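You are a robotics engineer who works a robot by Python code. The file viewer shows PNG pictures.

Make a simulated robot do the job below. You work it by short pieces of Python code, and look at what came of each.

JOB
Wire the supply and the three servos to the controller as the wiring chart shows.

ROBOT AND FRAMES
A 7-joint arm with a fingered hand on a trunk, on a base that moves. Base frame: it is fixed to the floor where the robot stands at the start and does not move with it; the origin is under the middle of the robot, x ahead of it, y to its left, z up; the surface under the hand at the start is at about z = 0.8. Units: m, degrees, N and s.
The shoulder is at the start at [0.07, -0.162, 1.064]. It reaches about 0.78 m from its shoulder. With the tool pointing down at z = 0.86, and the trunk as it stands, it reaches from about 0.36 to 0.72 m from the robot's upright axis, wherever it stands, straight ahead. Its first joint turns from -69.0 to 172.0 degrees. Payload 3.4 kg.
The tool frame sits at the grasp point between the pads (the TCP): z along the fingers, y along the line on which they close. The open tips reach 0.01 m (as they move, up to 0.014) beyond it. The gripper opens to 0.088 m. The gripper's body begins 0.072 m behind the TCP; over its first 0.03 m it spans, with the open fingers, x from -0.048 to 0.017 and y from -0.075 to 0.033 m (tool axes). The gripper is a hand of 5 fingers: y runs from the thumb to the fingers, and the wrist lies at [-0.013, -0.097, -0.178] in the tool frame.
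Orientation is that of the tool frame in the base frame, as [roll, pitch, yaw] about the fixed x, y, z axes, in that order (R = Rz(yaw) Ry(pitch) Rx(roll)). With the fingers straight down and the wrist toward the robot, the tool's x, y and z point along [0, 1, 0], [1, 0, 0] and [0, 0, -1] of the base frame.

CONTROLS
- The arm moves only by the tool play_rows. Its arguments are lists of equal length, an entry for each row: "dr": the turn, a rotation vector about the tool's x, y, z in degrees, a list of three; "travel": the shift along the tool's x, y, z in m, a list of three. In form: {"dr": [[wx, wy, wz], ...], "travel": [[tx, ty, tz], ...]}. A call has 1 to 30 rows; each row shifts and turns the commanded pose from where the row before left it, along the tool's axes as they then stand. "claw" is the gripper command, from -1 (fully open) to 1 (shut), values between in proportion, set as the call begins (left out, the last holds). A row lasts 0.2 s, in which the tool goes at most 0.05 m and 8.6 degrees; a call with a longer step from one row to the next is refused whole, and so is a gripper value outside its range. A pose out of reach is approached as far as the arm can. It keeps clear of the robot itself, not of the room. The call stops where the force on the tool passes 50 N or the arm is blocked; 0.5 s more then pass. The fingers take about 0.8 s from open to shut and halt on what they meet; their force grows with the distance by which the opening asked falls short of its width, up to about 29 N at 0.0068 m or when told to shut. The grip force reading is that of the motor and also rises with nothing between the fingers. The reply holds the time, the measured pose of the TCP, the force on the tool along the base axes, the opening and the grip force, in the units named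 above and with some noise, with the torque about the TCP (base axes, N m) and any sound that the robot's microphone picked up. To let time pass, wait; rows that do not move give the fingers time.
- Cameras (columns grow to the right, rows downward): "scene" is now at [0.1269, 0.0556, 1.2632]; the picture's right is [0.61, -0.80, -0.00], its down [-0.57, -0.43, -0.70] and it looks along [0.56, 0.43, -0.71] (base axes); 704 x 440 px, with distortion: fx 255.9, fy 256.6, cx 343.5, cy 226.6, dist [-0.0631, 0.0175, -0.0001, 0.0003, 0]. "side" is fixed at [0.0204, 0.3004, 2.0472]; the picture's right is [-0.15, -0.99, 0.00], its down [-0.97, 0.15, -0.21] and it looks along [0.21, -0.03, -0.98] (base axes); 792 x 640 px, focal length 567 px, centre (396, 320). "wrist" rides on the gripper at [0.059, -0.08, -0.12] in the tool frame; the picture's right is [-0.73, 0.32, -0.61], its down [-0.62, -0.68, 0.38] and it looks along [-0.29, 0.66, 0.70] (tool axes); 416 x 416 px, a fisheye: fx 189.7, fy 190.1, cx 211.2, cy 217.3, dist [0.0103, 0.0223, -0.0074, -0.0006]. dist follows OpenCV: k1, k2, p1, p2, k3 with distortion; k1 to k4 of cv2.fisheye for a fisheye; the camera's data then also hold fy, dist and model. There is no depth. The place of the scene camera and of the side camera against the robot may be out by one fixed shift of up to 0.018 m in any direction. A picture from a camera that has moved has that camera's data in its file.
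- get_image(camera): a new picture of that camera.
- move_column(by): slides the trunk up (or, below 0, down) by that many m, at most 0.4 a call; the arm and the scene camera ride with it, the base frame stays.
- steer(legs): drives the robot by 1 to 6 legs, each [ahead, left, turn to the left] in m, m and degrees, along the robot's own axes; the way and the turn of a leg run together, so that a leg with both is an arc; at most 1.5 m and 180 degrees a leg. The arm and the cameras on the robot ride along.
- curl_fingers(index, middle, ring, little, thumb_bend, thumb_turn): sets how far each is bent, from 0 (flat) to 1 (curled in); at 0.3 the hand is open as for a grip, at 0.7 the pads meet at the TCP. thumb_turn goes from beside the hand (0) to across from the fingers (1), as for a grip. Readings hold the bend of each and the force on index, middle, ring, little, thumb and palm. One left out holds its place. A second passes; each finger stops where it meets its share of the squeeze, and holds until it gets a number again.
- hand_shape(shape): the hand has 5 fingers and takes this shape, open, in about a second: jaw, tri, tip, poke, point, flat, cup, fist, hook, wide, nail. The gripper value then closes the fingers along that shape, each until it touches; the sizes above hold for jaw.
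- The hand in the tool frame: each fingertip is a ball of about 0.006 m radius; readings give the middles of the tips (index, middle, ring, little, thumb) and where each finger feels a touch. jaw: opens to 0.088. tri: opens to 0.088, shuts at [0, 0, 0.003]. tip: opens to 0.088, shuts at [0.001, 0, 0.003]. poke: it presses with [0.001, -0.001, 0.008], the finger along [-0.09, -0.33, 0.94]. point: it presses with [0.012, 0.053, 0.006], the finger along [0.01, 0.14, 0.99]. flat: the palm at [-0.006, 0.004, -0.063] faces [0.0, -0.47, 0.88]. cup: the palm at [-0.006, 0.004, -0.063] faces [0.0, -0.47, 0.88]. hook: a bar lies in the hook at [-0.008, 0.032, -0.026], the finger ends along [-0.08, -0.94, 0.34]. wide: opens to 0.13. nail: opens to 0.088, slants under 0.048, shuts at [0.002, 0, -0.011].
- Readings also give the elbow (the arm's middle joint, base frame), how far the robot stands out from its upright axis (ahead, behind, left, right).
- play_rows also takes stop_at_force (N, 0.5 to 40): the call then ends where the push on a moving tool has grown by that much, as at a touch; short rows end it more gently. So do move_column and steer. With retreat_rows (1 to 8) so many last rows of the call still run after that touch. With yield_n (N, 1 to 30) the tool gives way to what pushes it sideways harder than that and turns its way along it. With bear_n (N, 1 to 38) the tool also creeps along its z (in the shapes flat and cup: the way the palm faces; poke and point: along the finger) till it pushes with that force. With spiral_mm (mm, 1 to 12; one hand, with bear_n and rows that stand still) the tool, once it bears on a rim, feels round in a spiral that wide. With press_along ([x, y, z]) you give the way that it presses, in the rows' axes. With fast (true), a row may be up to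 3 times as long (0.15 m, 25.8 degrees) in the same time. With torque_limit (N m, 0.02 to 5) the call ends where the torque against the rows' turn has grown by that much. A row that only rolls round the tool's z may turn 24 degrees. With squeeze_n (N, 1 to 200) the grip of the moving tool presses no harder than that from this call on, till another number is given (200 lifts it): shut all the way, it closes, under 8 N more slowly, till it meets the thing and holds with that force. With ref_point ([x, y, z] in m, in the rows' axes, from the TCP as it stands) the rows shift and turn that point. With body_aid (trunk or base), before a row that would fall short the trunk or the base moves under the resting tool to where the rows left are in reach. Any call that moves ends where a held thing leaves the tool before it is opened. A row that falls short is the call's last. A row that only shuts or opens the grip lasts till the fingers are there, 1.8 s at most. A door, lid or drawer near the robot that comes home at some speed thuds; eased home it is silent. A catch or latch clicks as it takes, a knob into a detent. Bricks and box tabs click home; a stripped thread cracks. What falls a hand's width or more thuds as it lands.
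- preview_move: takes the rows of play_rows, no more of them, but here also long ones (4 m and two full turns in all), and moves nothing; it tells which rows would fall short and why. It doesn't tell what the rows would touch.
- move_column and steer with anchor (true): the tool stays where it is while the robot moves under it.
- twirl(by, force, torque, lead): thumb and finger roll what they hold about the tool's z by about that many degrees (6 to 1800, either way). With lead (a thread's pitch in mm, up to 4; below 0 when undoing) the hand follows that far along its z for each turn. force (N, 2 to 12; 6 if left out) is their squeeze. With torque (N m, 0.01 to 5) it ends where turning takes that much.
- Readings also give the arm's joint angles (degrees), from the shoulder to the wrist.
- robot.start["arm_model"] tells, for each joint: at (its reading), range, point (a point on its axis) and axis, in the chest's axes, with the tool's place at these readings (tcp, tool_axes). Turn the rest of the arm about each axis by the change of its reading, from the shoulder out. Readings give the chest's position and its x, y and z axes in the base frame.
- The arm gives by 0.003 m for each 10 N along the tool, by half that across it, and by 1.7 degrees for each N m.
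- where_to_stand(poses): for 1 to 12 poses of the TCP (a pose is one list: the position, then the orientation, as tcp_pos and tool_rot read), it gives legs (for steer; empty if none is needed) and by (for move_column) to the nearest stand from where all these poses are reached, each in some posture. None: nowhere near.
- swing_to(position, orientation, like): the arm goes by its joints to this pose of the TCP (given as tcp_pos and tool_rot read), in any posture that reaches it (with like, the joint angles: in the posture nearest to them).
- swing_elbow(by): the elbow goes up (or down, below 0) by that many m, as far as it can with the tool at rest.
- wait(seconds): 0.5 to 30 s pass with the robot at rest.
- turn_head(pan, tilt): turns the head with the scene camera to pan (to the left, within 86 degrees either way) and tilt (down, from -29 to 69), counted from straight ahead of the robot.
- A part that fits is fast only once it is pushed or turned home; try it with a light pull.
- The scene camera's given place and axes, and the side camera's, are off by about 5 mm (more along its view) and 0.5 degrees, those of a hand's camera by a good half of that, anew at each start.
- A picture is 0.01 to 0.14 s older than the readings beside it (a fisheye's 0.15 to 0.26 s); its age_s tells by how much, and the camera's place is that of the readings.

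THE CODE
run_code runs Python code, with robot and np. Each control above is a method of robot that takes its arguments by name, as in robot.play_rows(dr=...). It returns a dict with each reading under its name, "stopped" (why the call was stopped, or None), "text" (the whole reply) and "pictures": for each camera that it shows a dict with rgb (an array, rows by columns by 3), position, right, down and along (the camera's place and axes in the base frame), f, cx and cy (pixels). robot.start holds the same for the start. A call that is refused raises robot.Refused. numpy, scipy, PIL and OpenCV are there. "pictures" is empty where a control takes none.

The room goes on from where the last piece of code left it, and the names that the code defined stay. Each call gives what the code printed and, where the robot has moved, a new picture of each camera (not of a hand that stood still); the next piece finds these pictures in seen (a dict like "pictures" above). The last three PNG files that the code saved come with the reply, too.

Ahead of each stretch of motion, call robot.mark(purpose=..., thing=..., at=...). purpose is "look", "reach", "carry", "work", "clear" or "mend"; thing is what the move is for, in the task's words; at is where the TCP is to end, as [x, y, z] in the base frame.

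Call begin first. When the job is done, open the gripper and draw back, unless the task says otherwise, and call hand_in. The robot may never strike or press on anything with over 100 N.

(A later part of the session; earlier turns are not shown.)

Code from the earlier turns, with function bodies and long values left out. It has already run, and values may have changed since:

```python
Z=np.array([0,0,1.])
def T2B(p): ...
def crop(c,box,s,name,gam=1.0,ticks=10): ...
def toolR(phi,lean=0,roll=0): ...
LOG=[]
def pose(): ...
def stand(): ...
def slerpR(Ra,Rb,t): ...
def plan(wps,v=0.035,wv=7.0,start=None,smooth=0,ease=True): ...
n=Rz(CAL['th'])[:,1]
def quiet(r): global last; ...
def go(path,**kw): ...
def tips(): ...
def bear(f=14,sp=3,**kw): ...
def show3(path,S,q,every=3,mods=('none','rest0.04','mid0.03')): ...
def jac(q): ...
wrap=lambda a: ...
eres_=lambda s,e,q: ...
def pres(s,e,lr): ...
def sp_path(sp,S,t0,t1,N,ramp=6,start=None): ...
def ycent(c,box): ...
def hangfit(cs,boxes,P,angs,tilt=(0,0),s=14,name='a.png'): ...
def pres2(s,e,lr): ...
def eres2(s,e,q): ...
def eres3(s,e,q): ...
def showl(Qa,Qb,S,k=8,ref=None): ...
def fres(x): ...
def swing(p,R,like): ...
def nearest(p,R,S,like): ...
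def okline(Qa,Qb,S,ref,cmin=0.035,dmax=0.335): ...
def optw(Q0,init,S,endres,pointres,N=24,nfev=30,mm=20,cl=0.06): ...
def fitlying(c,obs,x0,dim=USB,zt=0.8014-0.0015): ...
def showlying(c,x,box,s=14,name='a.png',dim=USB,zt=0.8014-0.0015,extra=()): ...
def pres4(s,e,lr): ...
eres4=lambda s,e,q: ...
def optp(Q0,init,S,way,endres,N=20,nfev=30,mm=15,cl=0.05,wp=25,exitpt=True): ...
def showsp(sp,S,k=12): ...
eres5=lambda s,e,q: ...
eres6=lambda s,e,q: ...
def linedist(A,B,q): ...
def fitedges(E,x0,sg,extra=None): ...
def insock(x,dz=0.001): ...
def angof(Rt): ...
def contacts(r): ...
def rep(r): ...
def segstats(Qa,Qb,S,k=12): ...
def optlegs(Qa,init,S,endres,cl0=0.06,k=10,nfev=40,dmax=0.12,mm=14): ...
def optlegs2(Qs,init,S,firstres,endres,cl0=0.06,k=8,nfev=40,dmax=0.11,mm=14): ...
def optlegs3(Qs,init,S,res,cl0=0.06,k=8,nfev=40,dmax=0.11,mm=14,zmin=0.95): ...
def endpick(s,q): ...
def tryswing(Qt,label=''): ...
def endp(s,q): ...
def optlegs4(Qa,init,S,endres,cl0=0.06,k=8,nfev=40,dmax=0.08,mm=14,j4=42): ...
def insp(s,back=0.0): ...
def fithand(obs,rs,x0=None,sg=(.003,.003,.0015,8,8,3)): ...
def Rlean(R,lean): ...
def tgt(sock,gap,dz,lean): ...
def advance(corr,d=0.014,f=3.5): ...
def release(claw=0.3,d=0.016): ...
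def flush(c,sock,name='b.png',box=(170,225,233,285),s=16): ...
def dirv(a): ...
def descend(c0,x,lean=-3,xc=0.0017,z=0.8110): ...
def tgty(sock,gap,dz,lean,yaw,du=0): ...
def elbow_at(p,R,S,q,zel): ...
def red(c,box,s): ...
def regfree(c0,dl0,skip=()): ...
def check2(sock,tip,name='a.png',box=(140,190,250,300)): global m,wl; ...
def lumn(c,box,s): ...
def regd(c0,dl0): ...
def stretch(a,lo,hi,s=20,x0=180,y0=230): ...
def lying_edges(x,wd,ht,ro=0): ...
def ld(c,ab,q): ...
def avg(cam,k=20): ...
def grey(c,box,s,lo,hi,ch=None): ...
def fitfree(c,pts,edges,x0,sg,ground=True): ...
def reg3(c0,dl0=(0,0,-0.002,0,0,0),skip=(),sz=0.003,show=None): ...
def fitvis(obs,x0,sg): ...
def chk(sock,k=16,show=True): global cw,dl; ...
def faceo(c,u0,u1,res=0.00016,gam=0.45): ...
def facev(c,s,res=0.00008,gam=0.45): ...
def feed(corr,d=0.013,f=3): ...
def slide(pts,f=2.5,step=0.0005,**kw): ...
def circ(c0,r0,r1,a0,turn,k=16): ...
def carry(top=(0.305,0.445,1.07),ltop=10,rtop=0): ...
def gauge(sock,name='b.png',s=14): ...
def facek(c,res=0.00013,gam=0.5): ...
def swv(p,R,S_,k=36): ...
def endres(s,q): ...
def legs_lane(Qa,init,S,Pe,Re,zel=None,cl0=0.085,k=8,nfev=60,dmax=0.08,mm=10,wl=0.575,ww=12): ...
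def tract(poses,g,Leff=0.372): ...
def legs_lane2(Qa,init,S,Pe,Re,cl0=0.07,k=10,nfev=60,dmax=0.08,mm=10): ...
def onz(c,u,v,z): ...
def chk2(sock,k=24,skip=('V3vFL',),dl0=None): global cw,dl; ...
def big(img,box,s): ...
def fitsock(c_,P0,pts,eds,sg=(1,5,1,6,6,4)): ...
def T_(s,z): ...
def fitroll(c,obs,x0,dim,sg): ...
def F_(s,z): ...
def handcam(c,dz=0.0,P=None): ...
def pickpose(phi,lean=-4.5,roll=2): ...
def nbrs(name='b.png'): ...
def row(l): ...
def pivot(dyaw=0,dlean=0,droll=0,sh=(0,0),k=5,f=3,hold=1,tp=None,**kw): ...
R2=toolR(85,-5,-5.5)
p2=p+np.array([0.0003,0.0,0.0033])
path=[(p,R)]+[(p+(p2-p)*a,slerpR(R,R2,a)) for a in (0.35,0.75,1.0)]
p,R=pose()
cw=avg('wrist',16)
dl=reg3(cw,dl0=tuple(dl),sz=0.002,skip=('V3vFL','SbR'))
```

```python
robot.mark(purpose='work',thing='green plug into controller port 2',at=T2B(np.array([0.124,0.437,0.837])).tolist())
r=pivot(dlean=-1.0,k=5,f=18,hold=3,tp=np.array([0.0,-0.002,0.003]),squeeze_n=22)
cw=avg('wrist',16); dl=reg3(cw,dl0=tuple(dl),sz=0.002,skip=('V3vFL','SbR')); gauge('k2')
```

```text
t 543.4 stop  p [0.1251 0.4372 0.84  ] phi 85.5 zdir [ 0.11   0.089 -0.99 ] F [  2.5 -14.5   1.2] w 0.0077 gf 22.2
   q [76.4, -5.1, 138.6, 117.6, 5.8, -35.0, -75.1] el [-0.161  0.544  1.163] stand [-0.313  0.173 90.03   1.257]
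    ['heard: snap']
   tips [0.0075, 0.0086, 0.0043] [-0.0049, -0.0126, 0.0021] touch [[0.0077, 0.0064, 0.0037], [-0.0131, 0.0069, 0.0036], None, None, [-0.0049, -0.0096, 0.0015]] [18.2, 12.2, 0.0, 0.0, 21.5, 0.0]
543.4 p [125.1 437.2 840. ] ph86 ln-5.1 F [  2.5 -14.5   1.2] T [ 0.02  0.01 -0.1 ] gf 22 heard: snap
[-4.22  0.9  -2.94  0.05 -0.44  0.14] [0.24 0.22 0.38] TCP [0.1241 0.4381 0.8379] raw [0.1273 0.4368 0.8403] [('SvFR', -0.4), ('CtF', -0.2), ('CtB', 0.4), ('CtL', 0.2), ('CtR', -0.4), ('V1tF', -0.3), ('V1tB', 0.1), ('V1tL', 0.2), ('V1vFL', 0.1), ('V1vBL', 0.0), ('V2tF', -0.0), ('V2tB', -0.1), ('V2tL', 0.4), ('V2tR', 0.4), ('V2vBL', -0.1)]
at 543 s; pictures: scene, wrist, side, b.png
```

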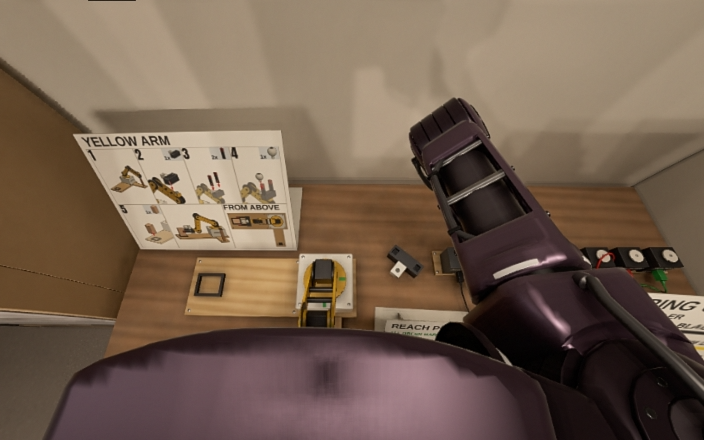

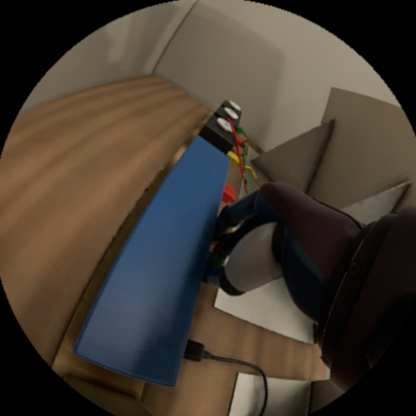

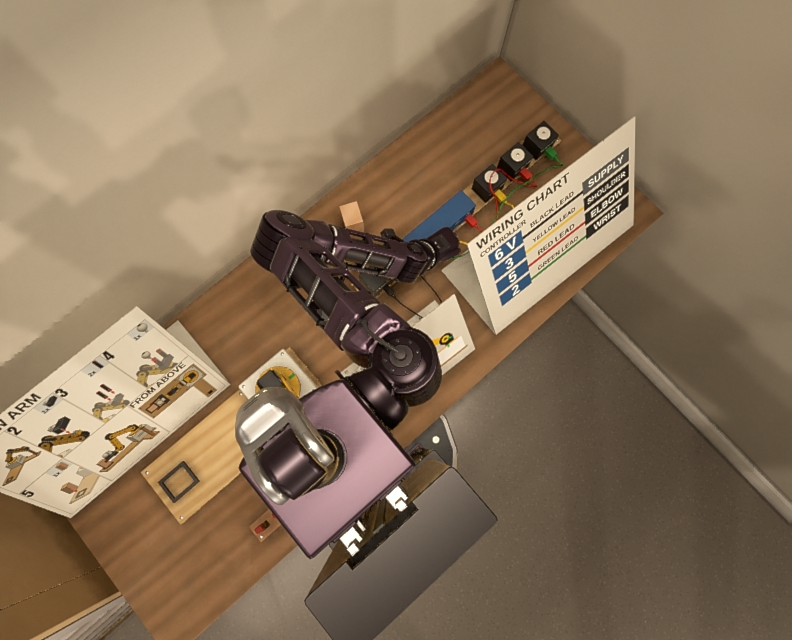

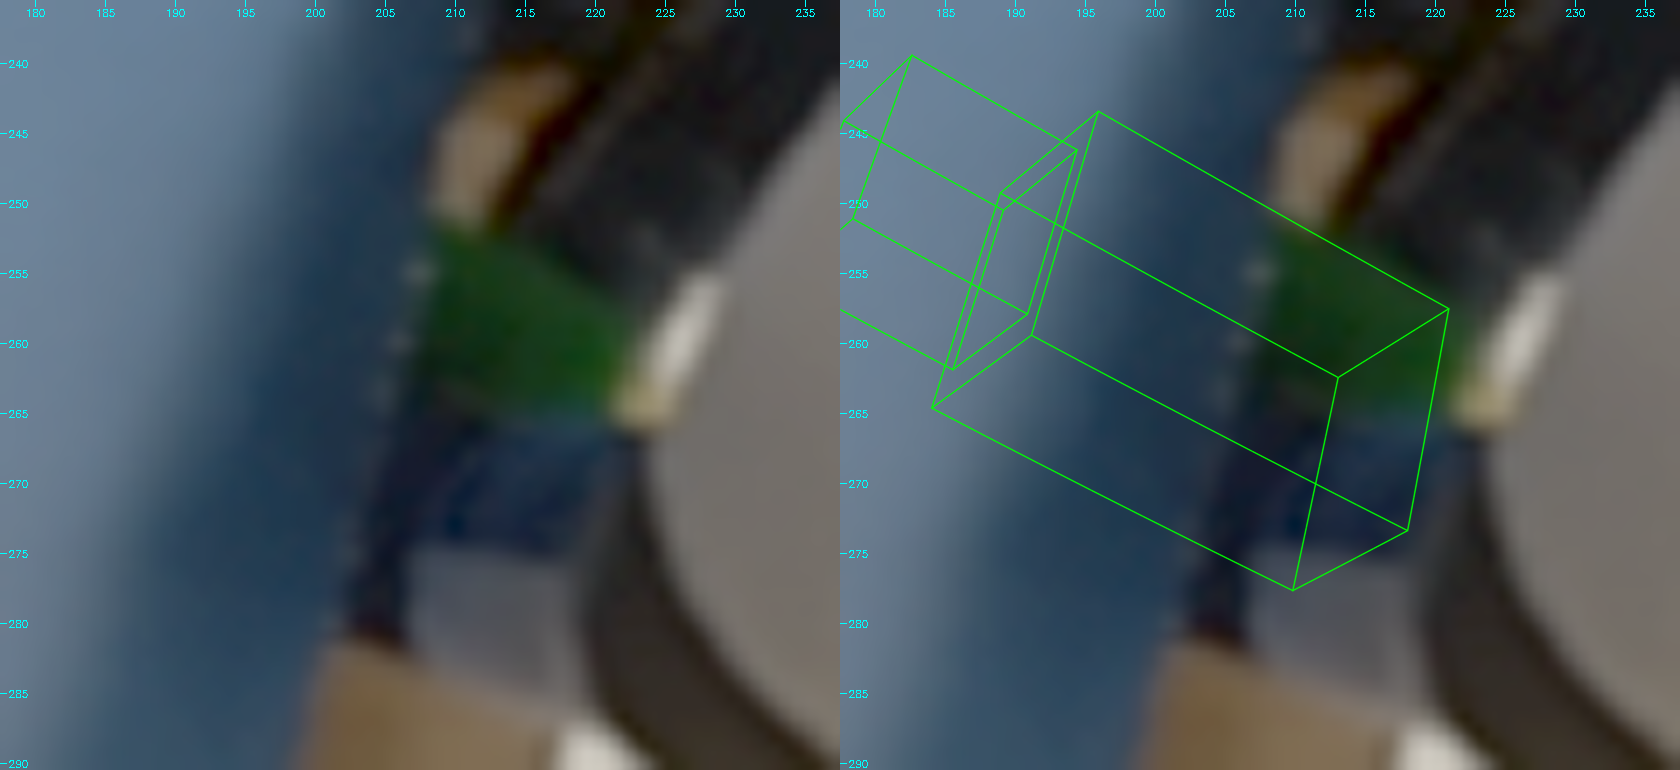

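```python
robot.mark(purpose='clear',thing='green plug',at=T2B(np.array([0.115,0.425,0.90])).tolist())
r=bear(3,0,k=4,squeeze_n=12); print(row(LOG[-1]))
p,R=pose()
path=[(p,R),(p-n*0.001,R),(p-n*0.002+Z*0.002,R),(p-n*0.003+Z*0.008,R),(p-n*0.004+Z*0.018,R),(p-n*0.005+Z*0.03+np.array([-0.002,0,0]),R),(p-n*0.006+Z*0.043+np.array([-0.005,0,0]),R),(p-n*0.006+Z*0.052+np.array([-0.008,0,0]),R)]
r=go(path,claw=0.52); tips(); print(row(LOG[-1]))
cw=avg('wrist',24); dl=reg3(cw,dl0=tuple(dl),sz=0.002,skip=('V3vFL','SbR')); gauge('k2'); nbrs('c.png')
crop(cw,(60,100,340,400),5,'w.png',0.5,20)
```

```text
t 544.5 stop  p [0.1253 0.4359 0.8398] phi 85.8 zdir [ 0.108  0.095 -0.99 ] F [ 2.5 -5.7  3.1] w 0.007 gf 12.1
   q [75.9, -5.0, 138.5, 118.3, 5.9, -36.5, -74.8] el [-0.162  0.541  1.158] stand [-0.313  0.176 90.071  1.258]
    None [] ['mean force: [-6.96, -6.69, 2.38]'] [ 0.2 -1.3 -0.2] [-0.02, -0.01, -0.05]
   tips [0.0079, 0.0094, 0.0037] [-0.0044, -0.0132, 0.0028] touch [[0.0074, 0.0065, 0.0041], [-0.0085, 0.0071, 0.0042], None, None, [-0.0035, -0.0086, 0.004]] [10.3, 10.9, 0.0, 0.1, 13.4, 0.0]
544.5 p [125.3 435.9 839.8] ph86 ln-5.4 F [ 2.5 -5.7  3.1] T [-0.   -0.02 -0.05] gf 12 
t 546.3 stop  p [0.1156 0.4323 0.889 ] phi 86.1 zdir [ 0.104  0.097 -0.99 ] F [-0.2  0.7  0. ] w 0.0235 gf 0.0
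   q [87.2, -2.1, 140.3, 129.2, 5.2, -41.7, -83.5] el [-0.148  0.554  1.22 ] stand [-0.314  0.177 90.05   1.256]
   tips [0.0073, 0.0167, 0.0031] [-0.0005, -0.0177, 0.0023] touch None [0.1, 0.0, 0.0, 0.0, 0.0, 0.0]
546.3 p [115.6 432.3 889. ] ph86 ln-5.6 F [-0.2  0.7  0. ] T [0.01 0.01 0.03] gf 0 
[-3.63  1.69 -4.92 -0.03 -0.23 -0.13] [0.34 0.29 0.48] TCP [0.1144 0.4345 0.8873] raw [0.1177 0.4331 0.8918] [('StF', -0.6), ('StR', -0.2), ('SvFR', 0.2), ('SvBR', 0.4), ('CtF', -0.3), ('CtB', 0.5), ('CtL', 0.3), ('CtR', 0.1), ('V1tF', -0.3), ('V1tB', 0.3), ('V1tL', 0.7), ('V1tR', -0.6), ('V1vFL', -0.3), ('V1vBL', 0.2), ('V2tF', -0.5), ('V2tB', 0.1), ('V2tL', 0.3)]
at 546 s; pictures: scene, wrist, side, b.png, c.png, w.png
```

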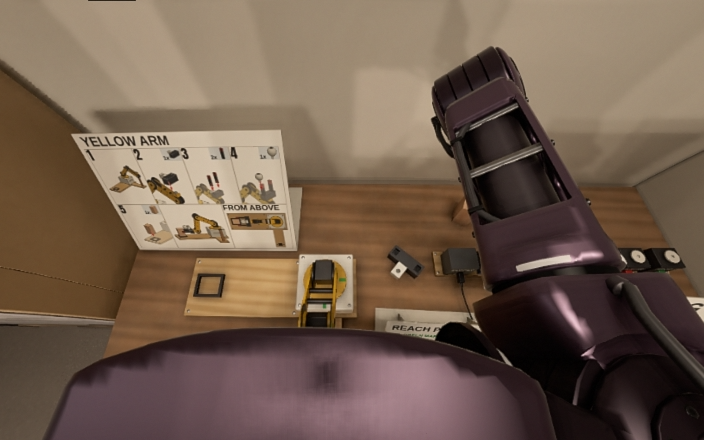

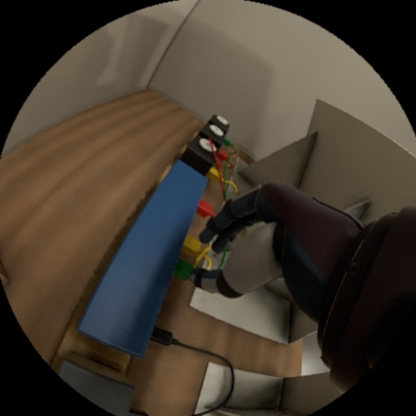

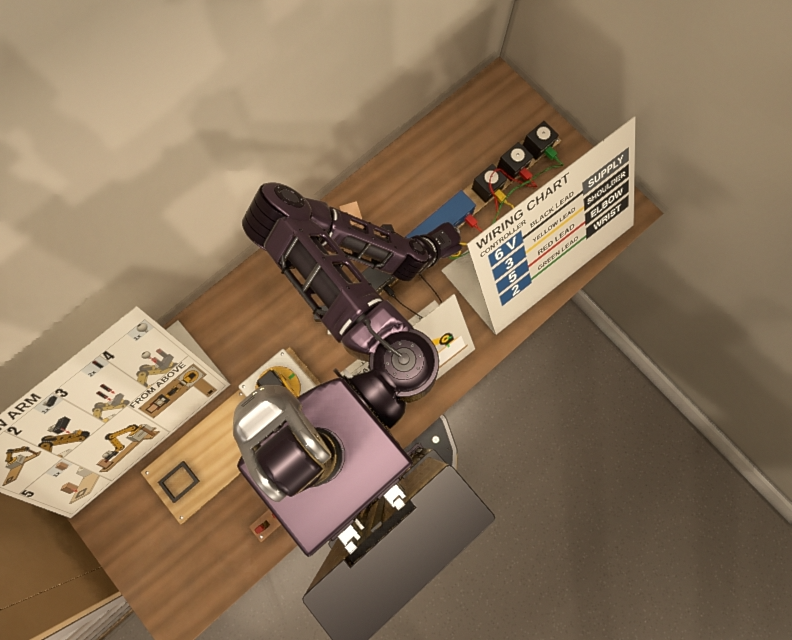

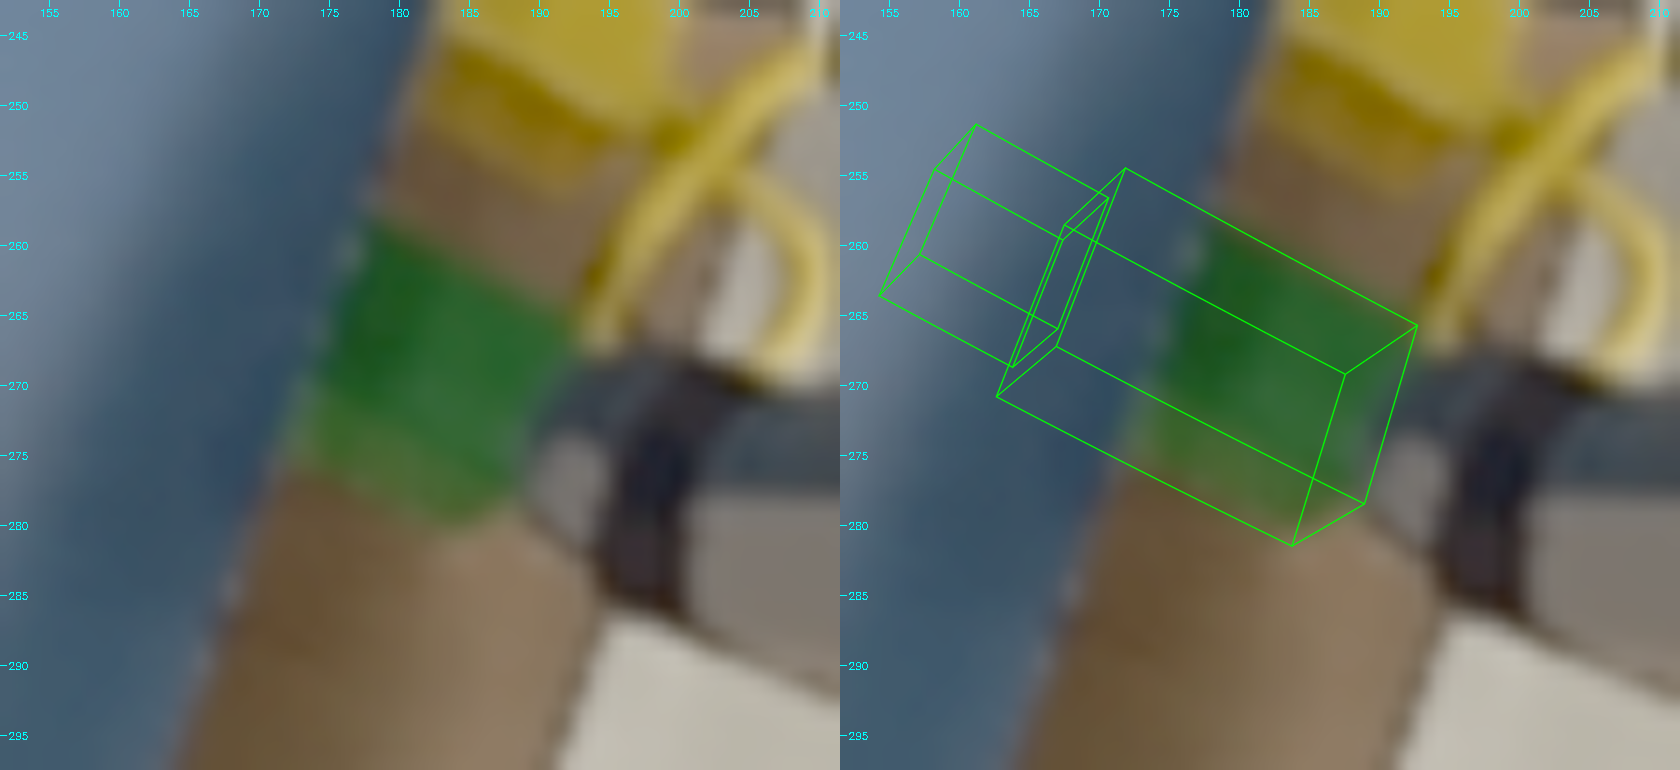

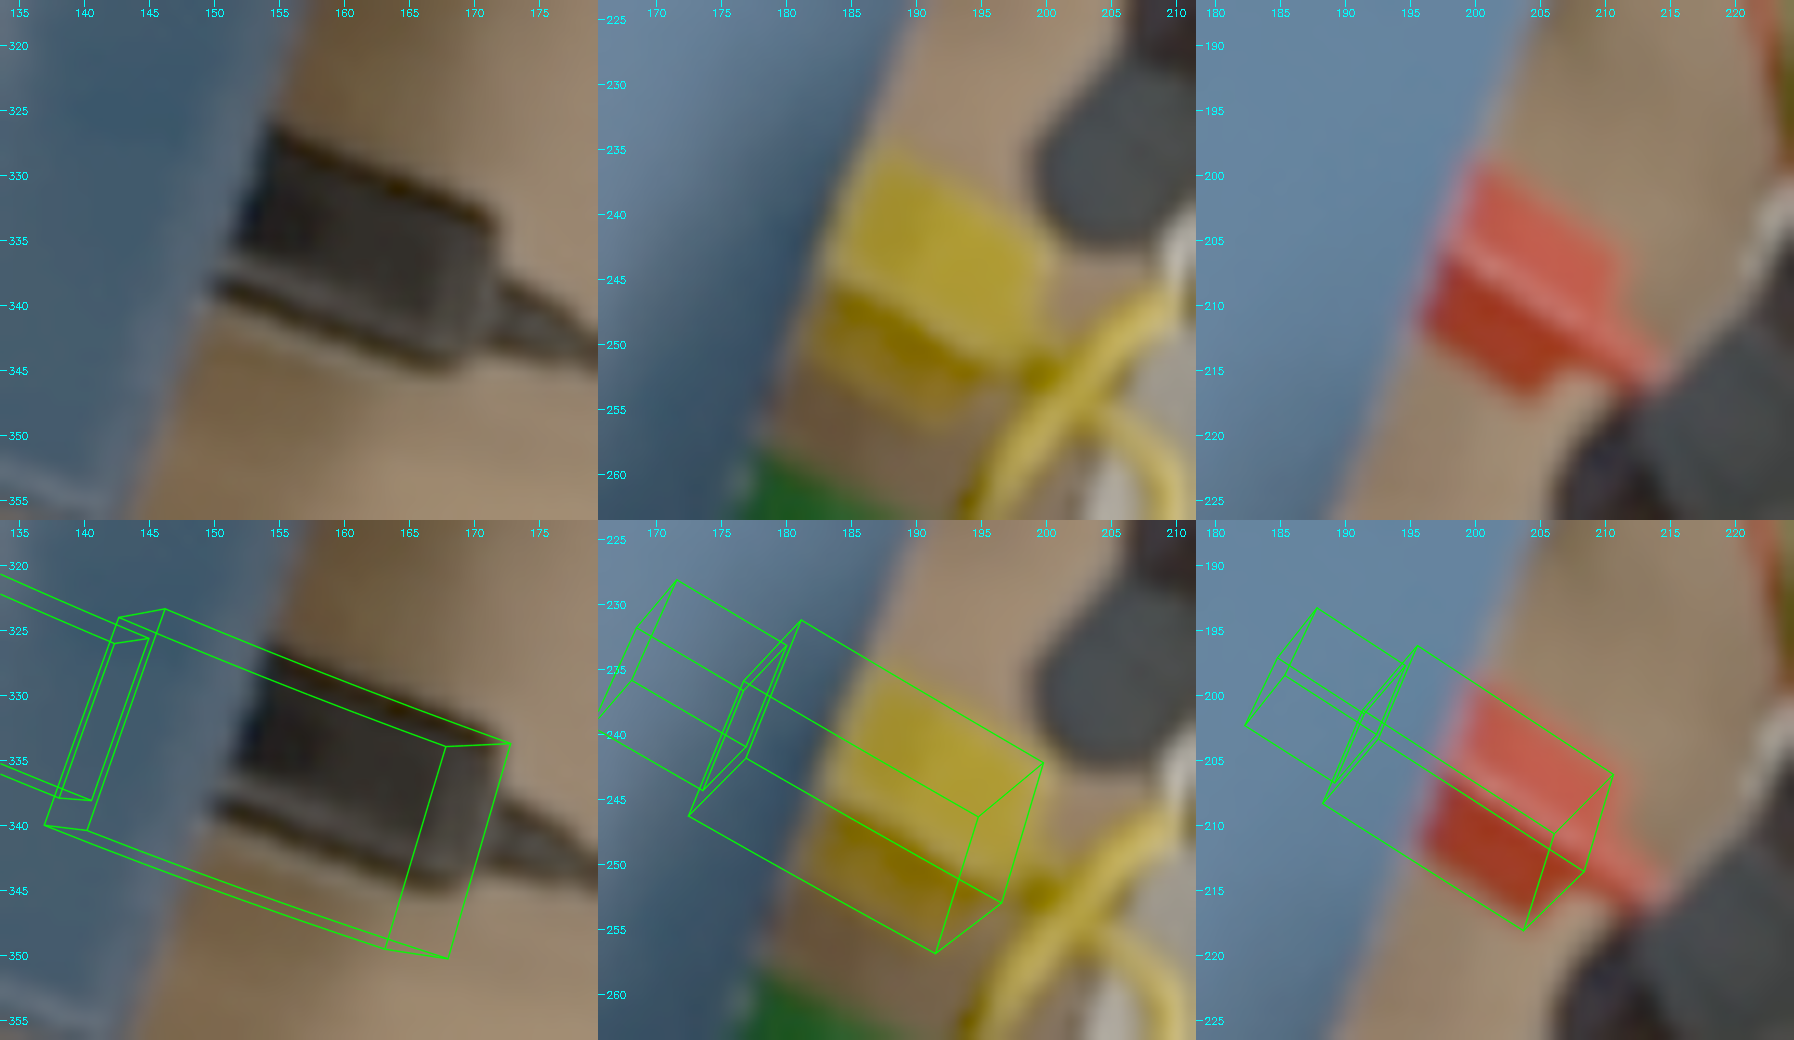

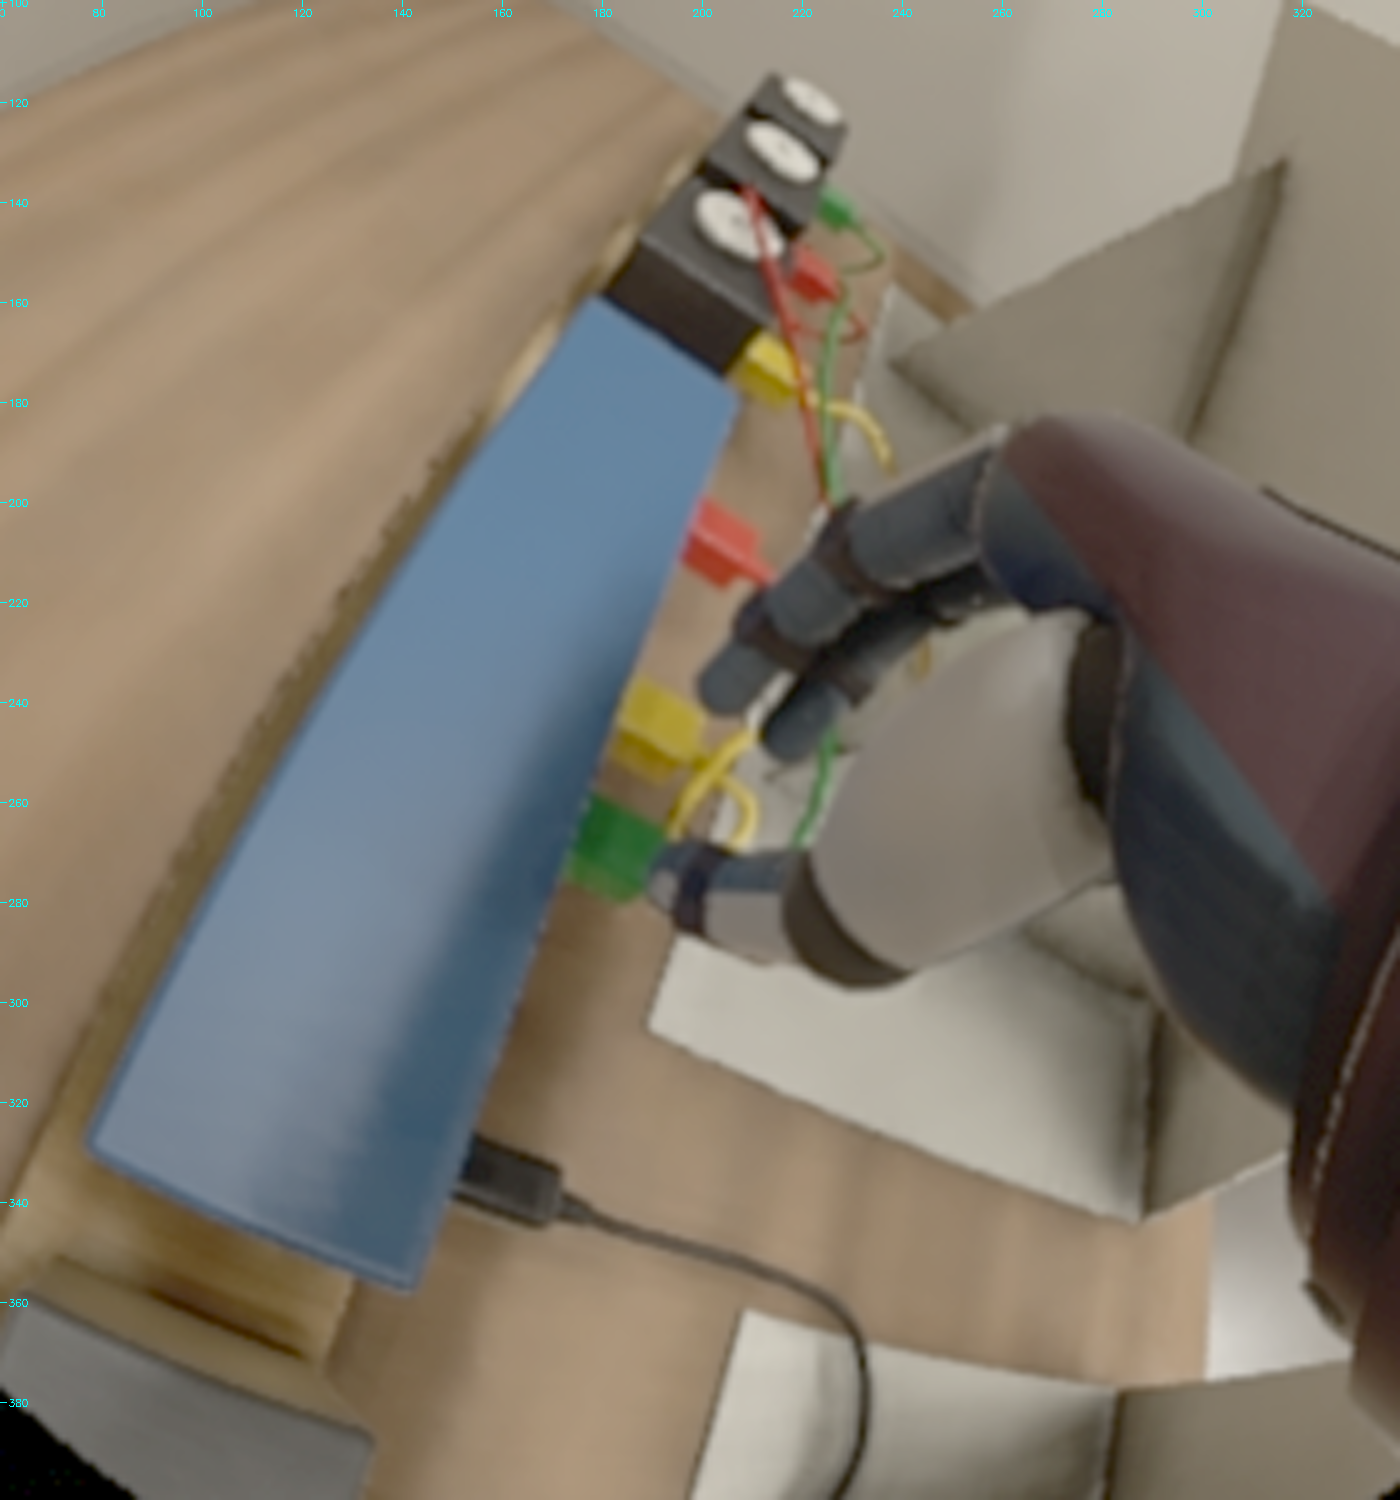

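```python
S=stand(); qn=np.array(last['joint angles']); p,R=pose()
for P_end,Re in ((np.array([0.10,0.56,1.00]),toolR(90,0,-12)),(np.array([0.14,0.58,1.02]),toolR(100,0,-12)),(np.array([0.06,0.58,1.00]),toolR(105,0,-10)),(np.array([0.16,0.58,1.0]),toolR(110,0,-10))):
    path=plan([(p+np.array([0.004,0.035,0.05]),slerpR(R,Re,0.4)),(P_end,Re)],v=0.035,wv=7,smooth=6)
    print(P_end,len(path)); show3(path,S,qn,every=0,mods=('none','mid0.03'))
```

```text
[0.1  0.56 1.  ] 7
none min room 0.051 self 0.067 lead 0.088 0.106 at [0 5 0 5] margin 5 at 5 err 0.000 end [107. -18. 134. 119.  -1.  -5. -89.] [-0.23  0.54  1.33]
mid0.03 min room 0.051 self 0.067 lead 0.088 0.106 at [0 5 0 5] margin 5 at 5 err 0.000 end [106. -18. 133. 119. -12.  -5. -78.] [-0.23  0.54  1.32]
[0.14 0.58 1.02] 8
none min room 0.050 self 0.079 lead 0.087 0.106 at [0 6 0 6] margin 8 at 0 err 0.000 end [110. -10. 130. 116. -11. -13. -94.] [-0.19  0.54  1.34]
mid0.03 min room 0.050 self 0.079 lead 0.087 0.106 at [0 6 0 6] margin 9 at 0 err 0.000 end [107. -12. 127. 116. -24. -15. -79.] [-0.2   0.55  1.33]
[0.06 0.58 1.  ] 8
none min room 0.049 self 0.054 lead 0.087 0.106 at [0 6 0 6] margin 1 at 6 err 0.000 end [109. -22. 136. 124.  -7. -16. -92.] [-0.25  0.53  1.33]
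mid0.03 min room 0.049 self 0.054 lead 0.087 0.106 at [0 6 0 6] margin 0 at 6 err 0.000 end [109. -23. 135. 124. -10. -17. -88.] [-0.26  0.53  1.33]
[0.16 0.58 1.  ] 8
none min room 0.048 self 0.100 lead 0.086 0.106 at [0 6 0 6] margin 8 at 0 err 0.000 end [106.  -4. 128. 115. -19. -26. -95.] [-0.16  0.55  1.33]
mid0.03 min room 0.048 self 0.100 lead 0.086 0.106 at [0 6 0 6] margin 9 at 0 err 0.000 end [101.  -8. 122. 115. -29. -30. -80.] [-0.17  0.55  1.3 ]
at 546 s; pictures: none, as the robot has not moved
```

```python
P_end,Re=np.array([0.16,0.58,1.0]),toolR(110,0,-10)
path=plan([(p+np.array([0.004,0.035,0.05]),slerpR(R,Re,0.4)),(P_end,Re)],v=0.03,wv=6,smooth=6)
robot.mark(purpose='clear',thing='wired controller',at=T2B(P_end).tolist())
r=go(path,claw=-1); tips()
csd=avg('side',30); crop(csd,(355,105,590,325),7,'sd.png',0.75)
cs=avg('scene',16); crop(cs,(420,200,704,345),6,'s.png',0.8)
cw=avg('wrist',24); crop(cw,(100,130,400,416),5,'w.png',0.6,20)
```

```text
t 548.4 stop  p [0.1632 0.581  1.0031] phi 109.6 zdir [ 0.162  0.058 -0.985] F [-0.1  0.2 -0.4] w 0.0823 gf 0.1
   q [110.4, -1.1, 132.7, 115.1, -9.2, -24.1, -108.9] el [-0.14   0.546  1.346] stand [-0.313  0.178 90.05   1.258]
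   tips [0.0084, 0.0486, 0.0016] [-0.0006, -0.0506, 0.0009] touch None [0.0, 0.1, 0.1, 0.1, 0.1, 0.1]
at 548 s; pictures: scene, wrist, side, sd.png, s.png, w.png
```

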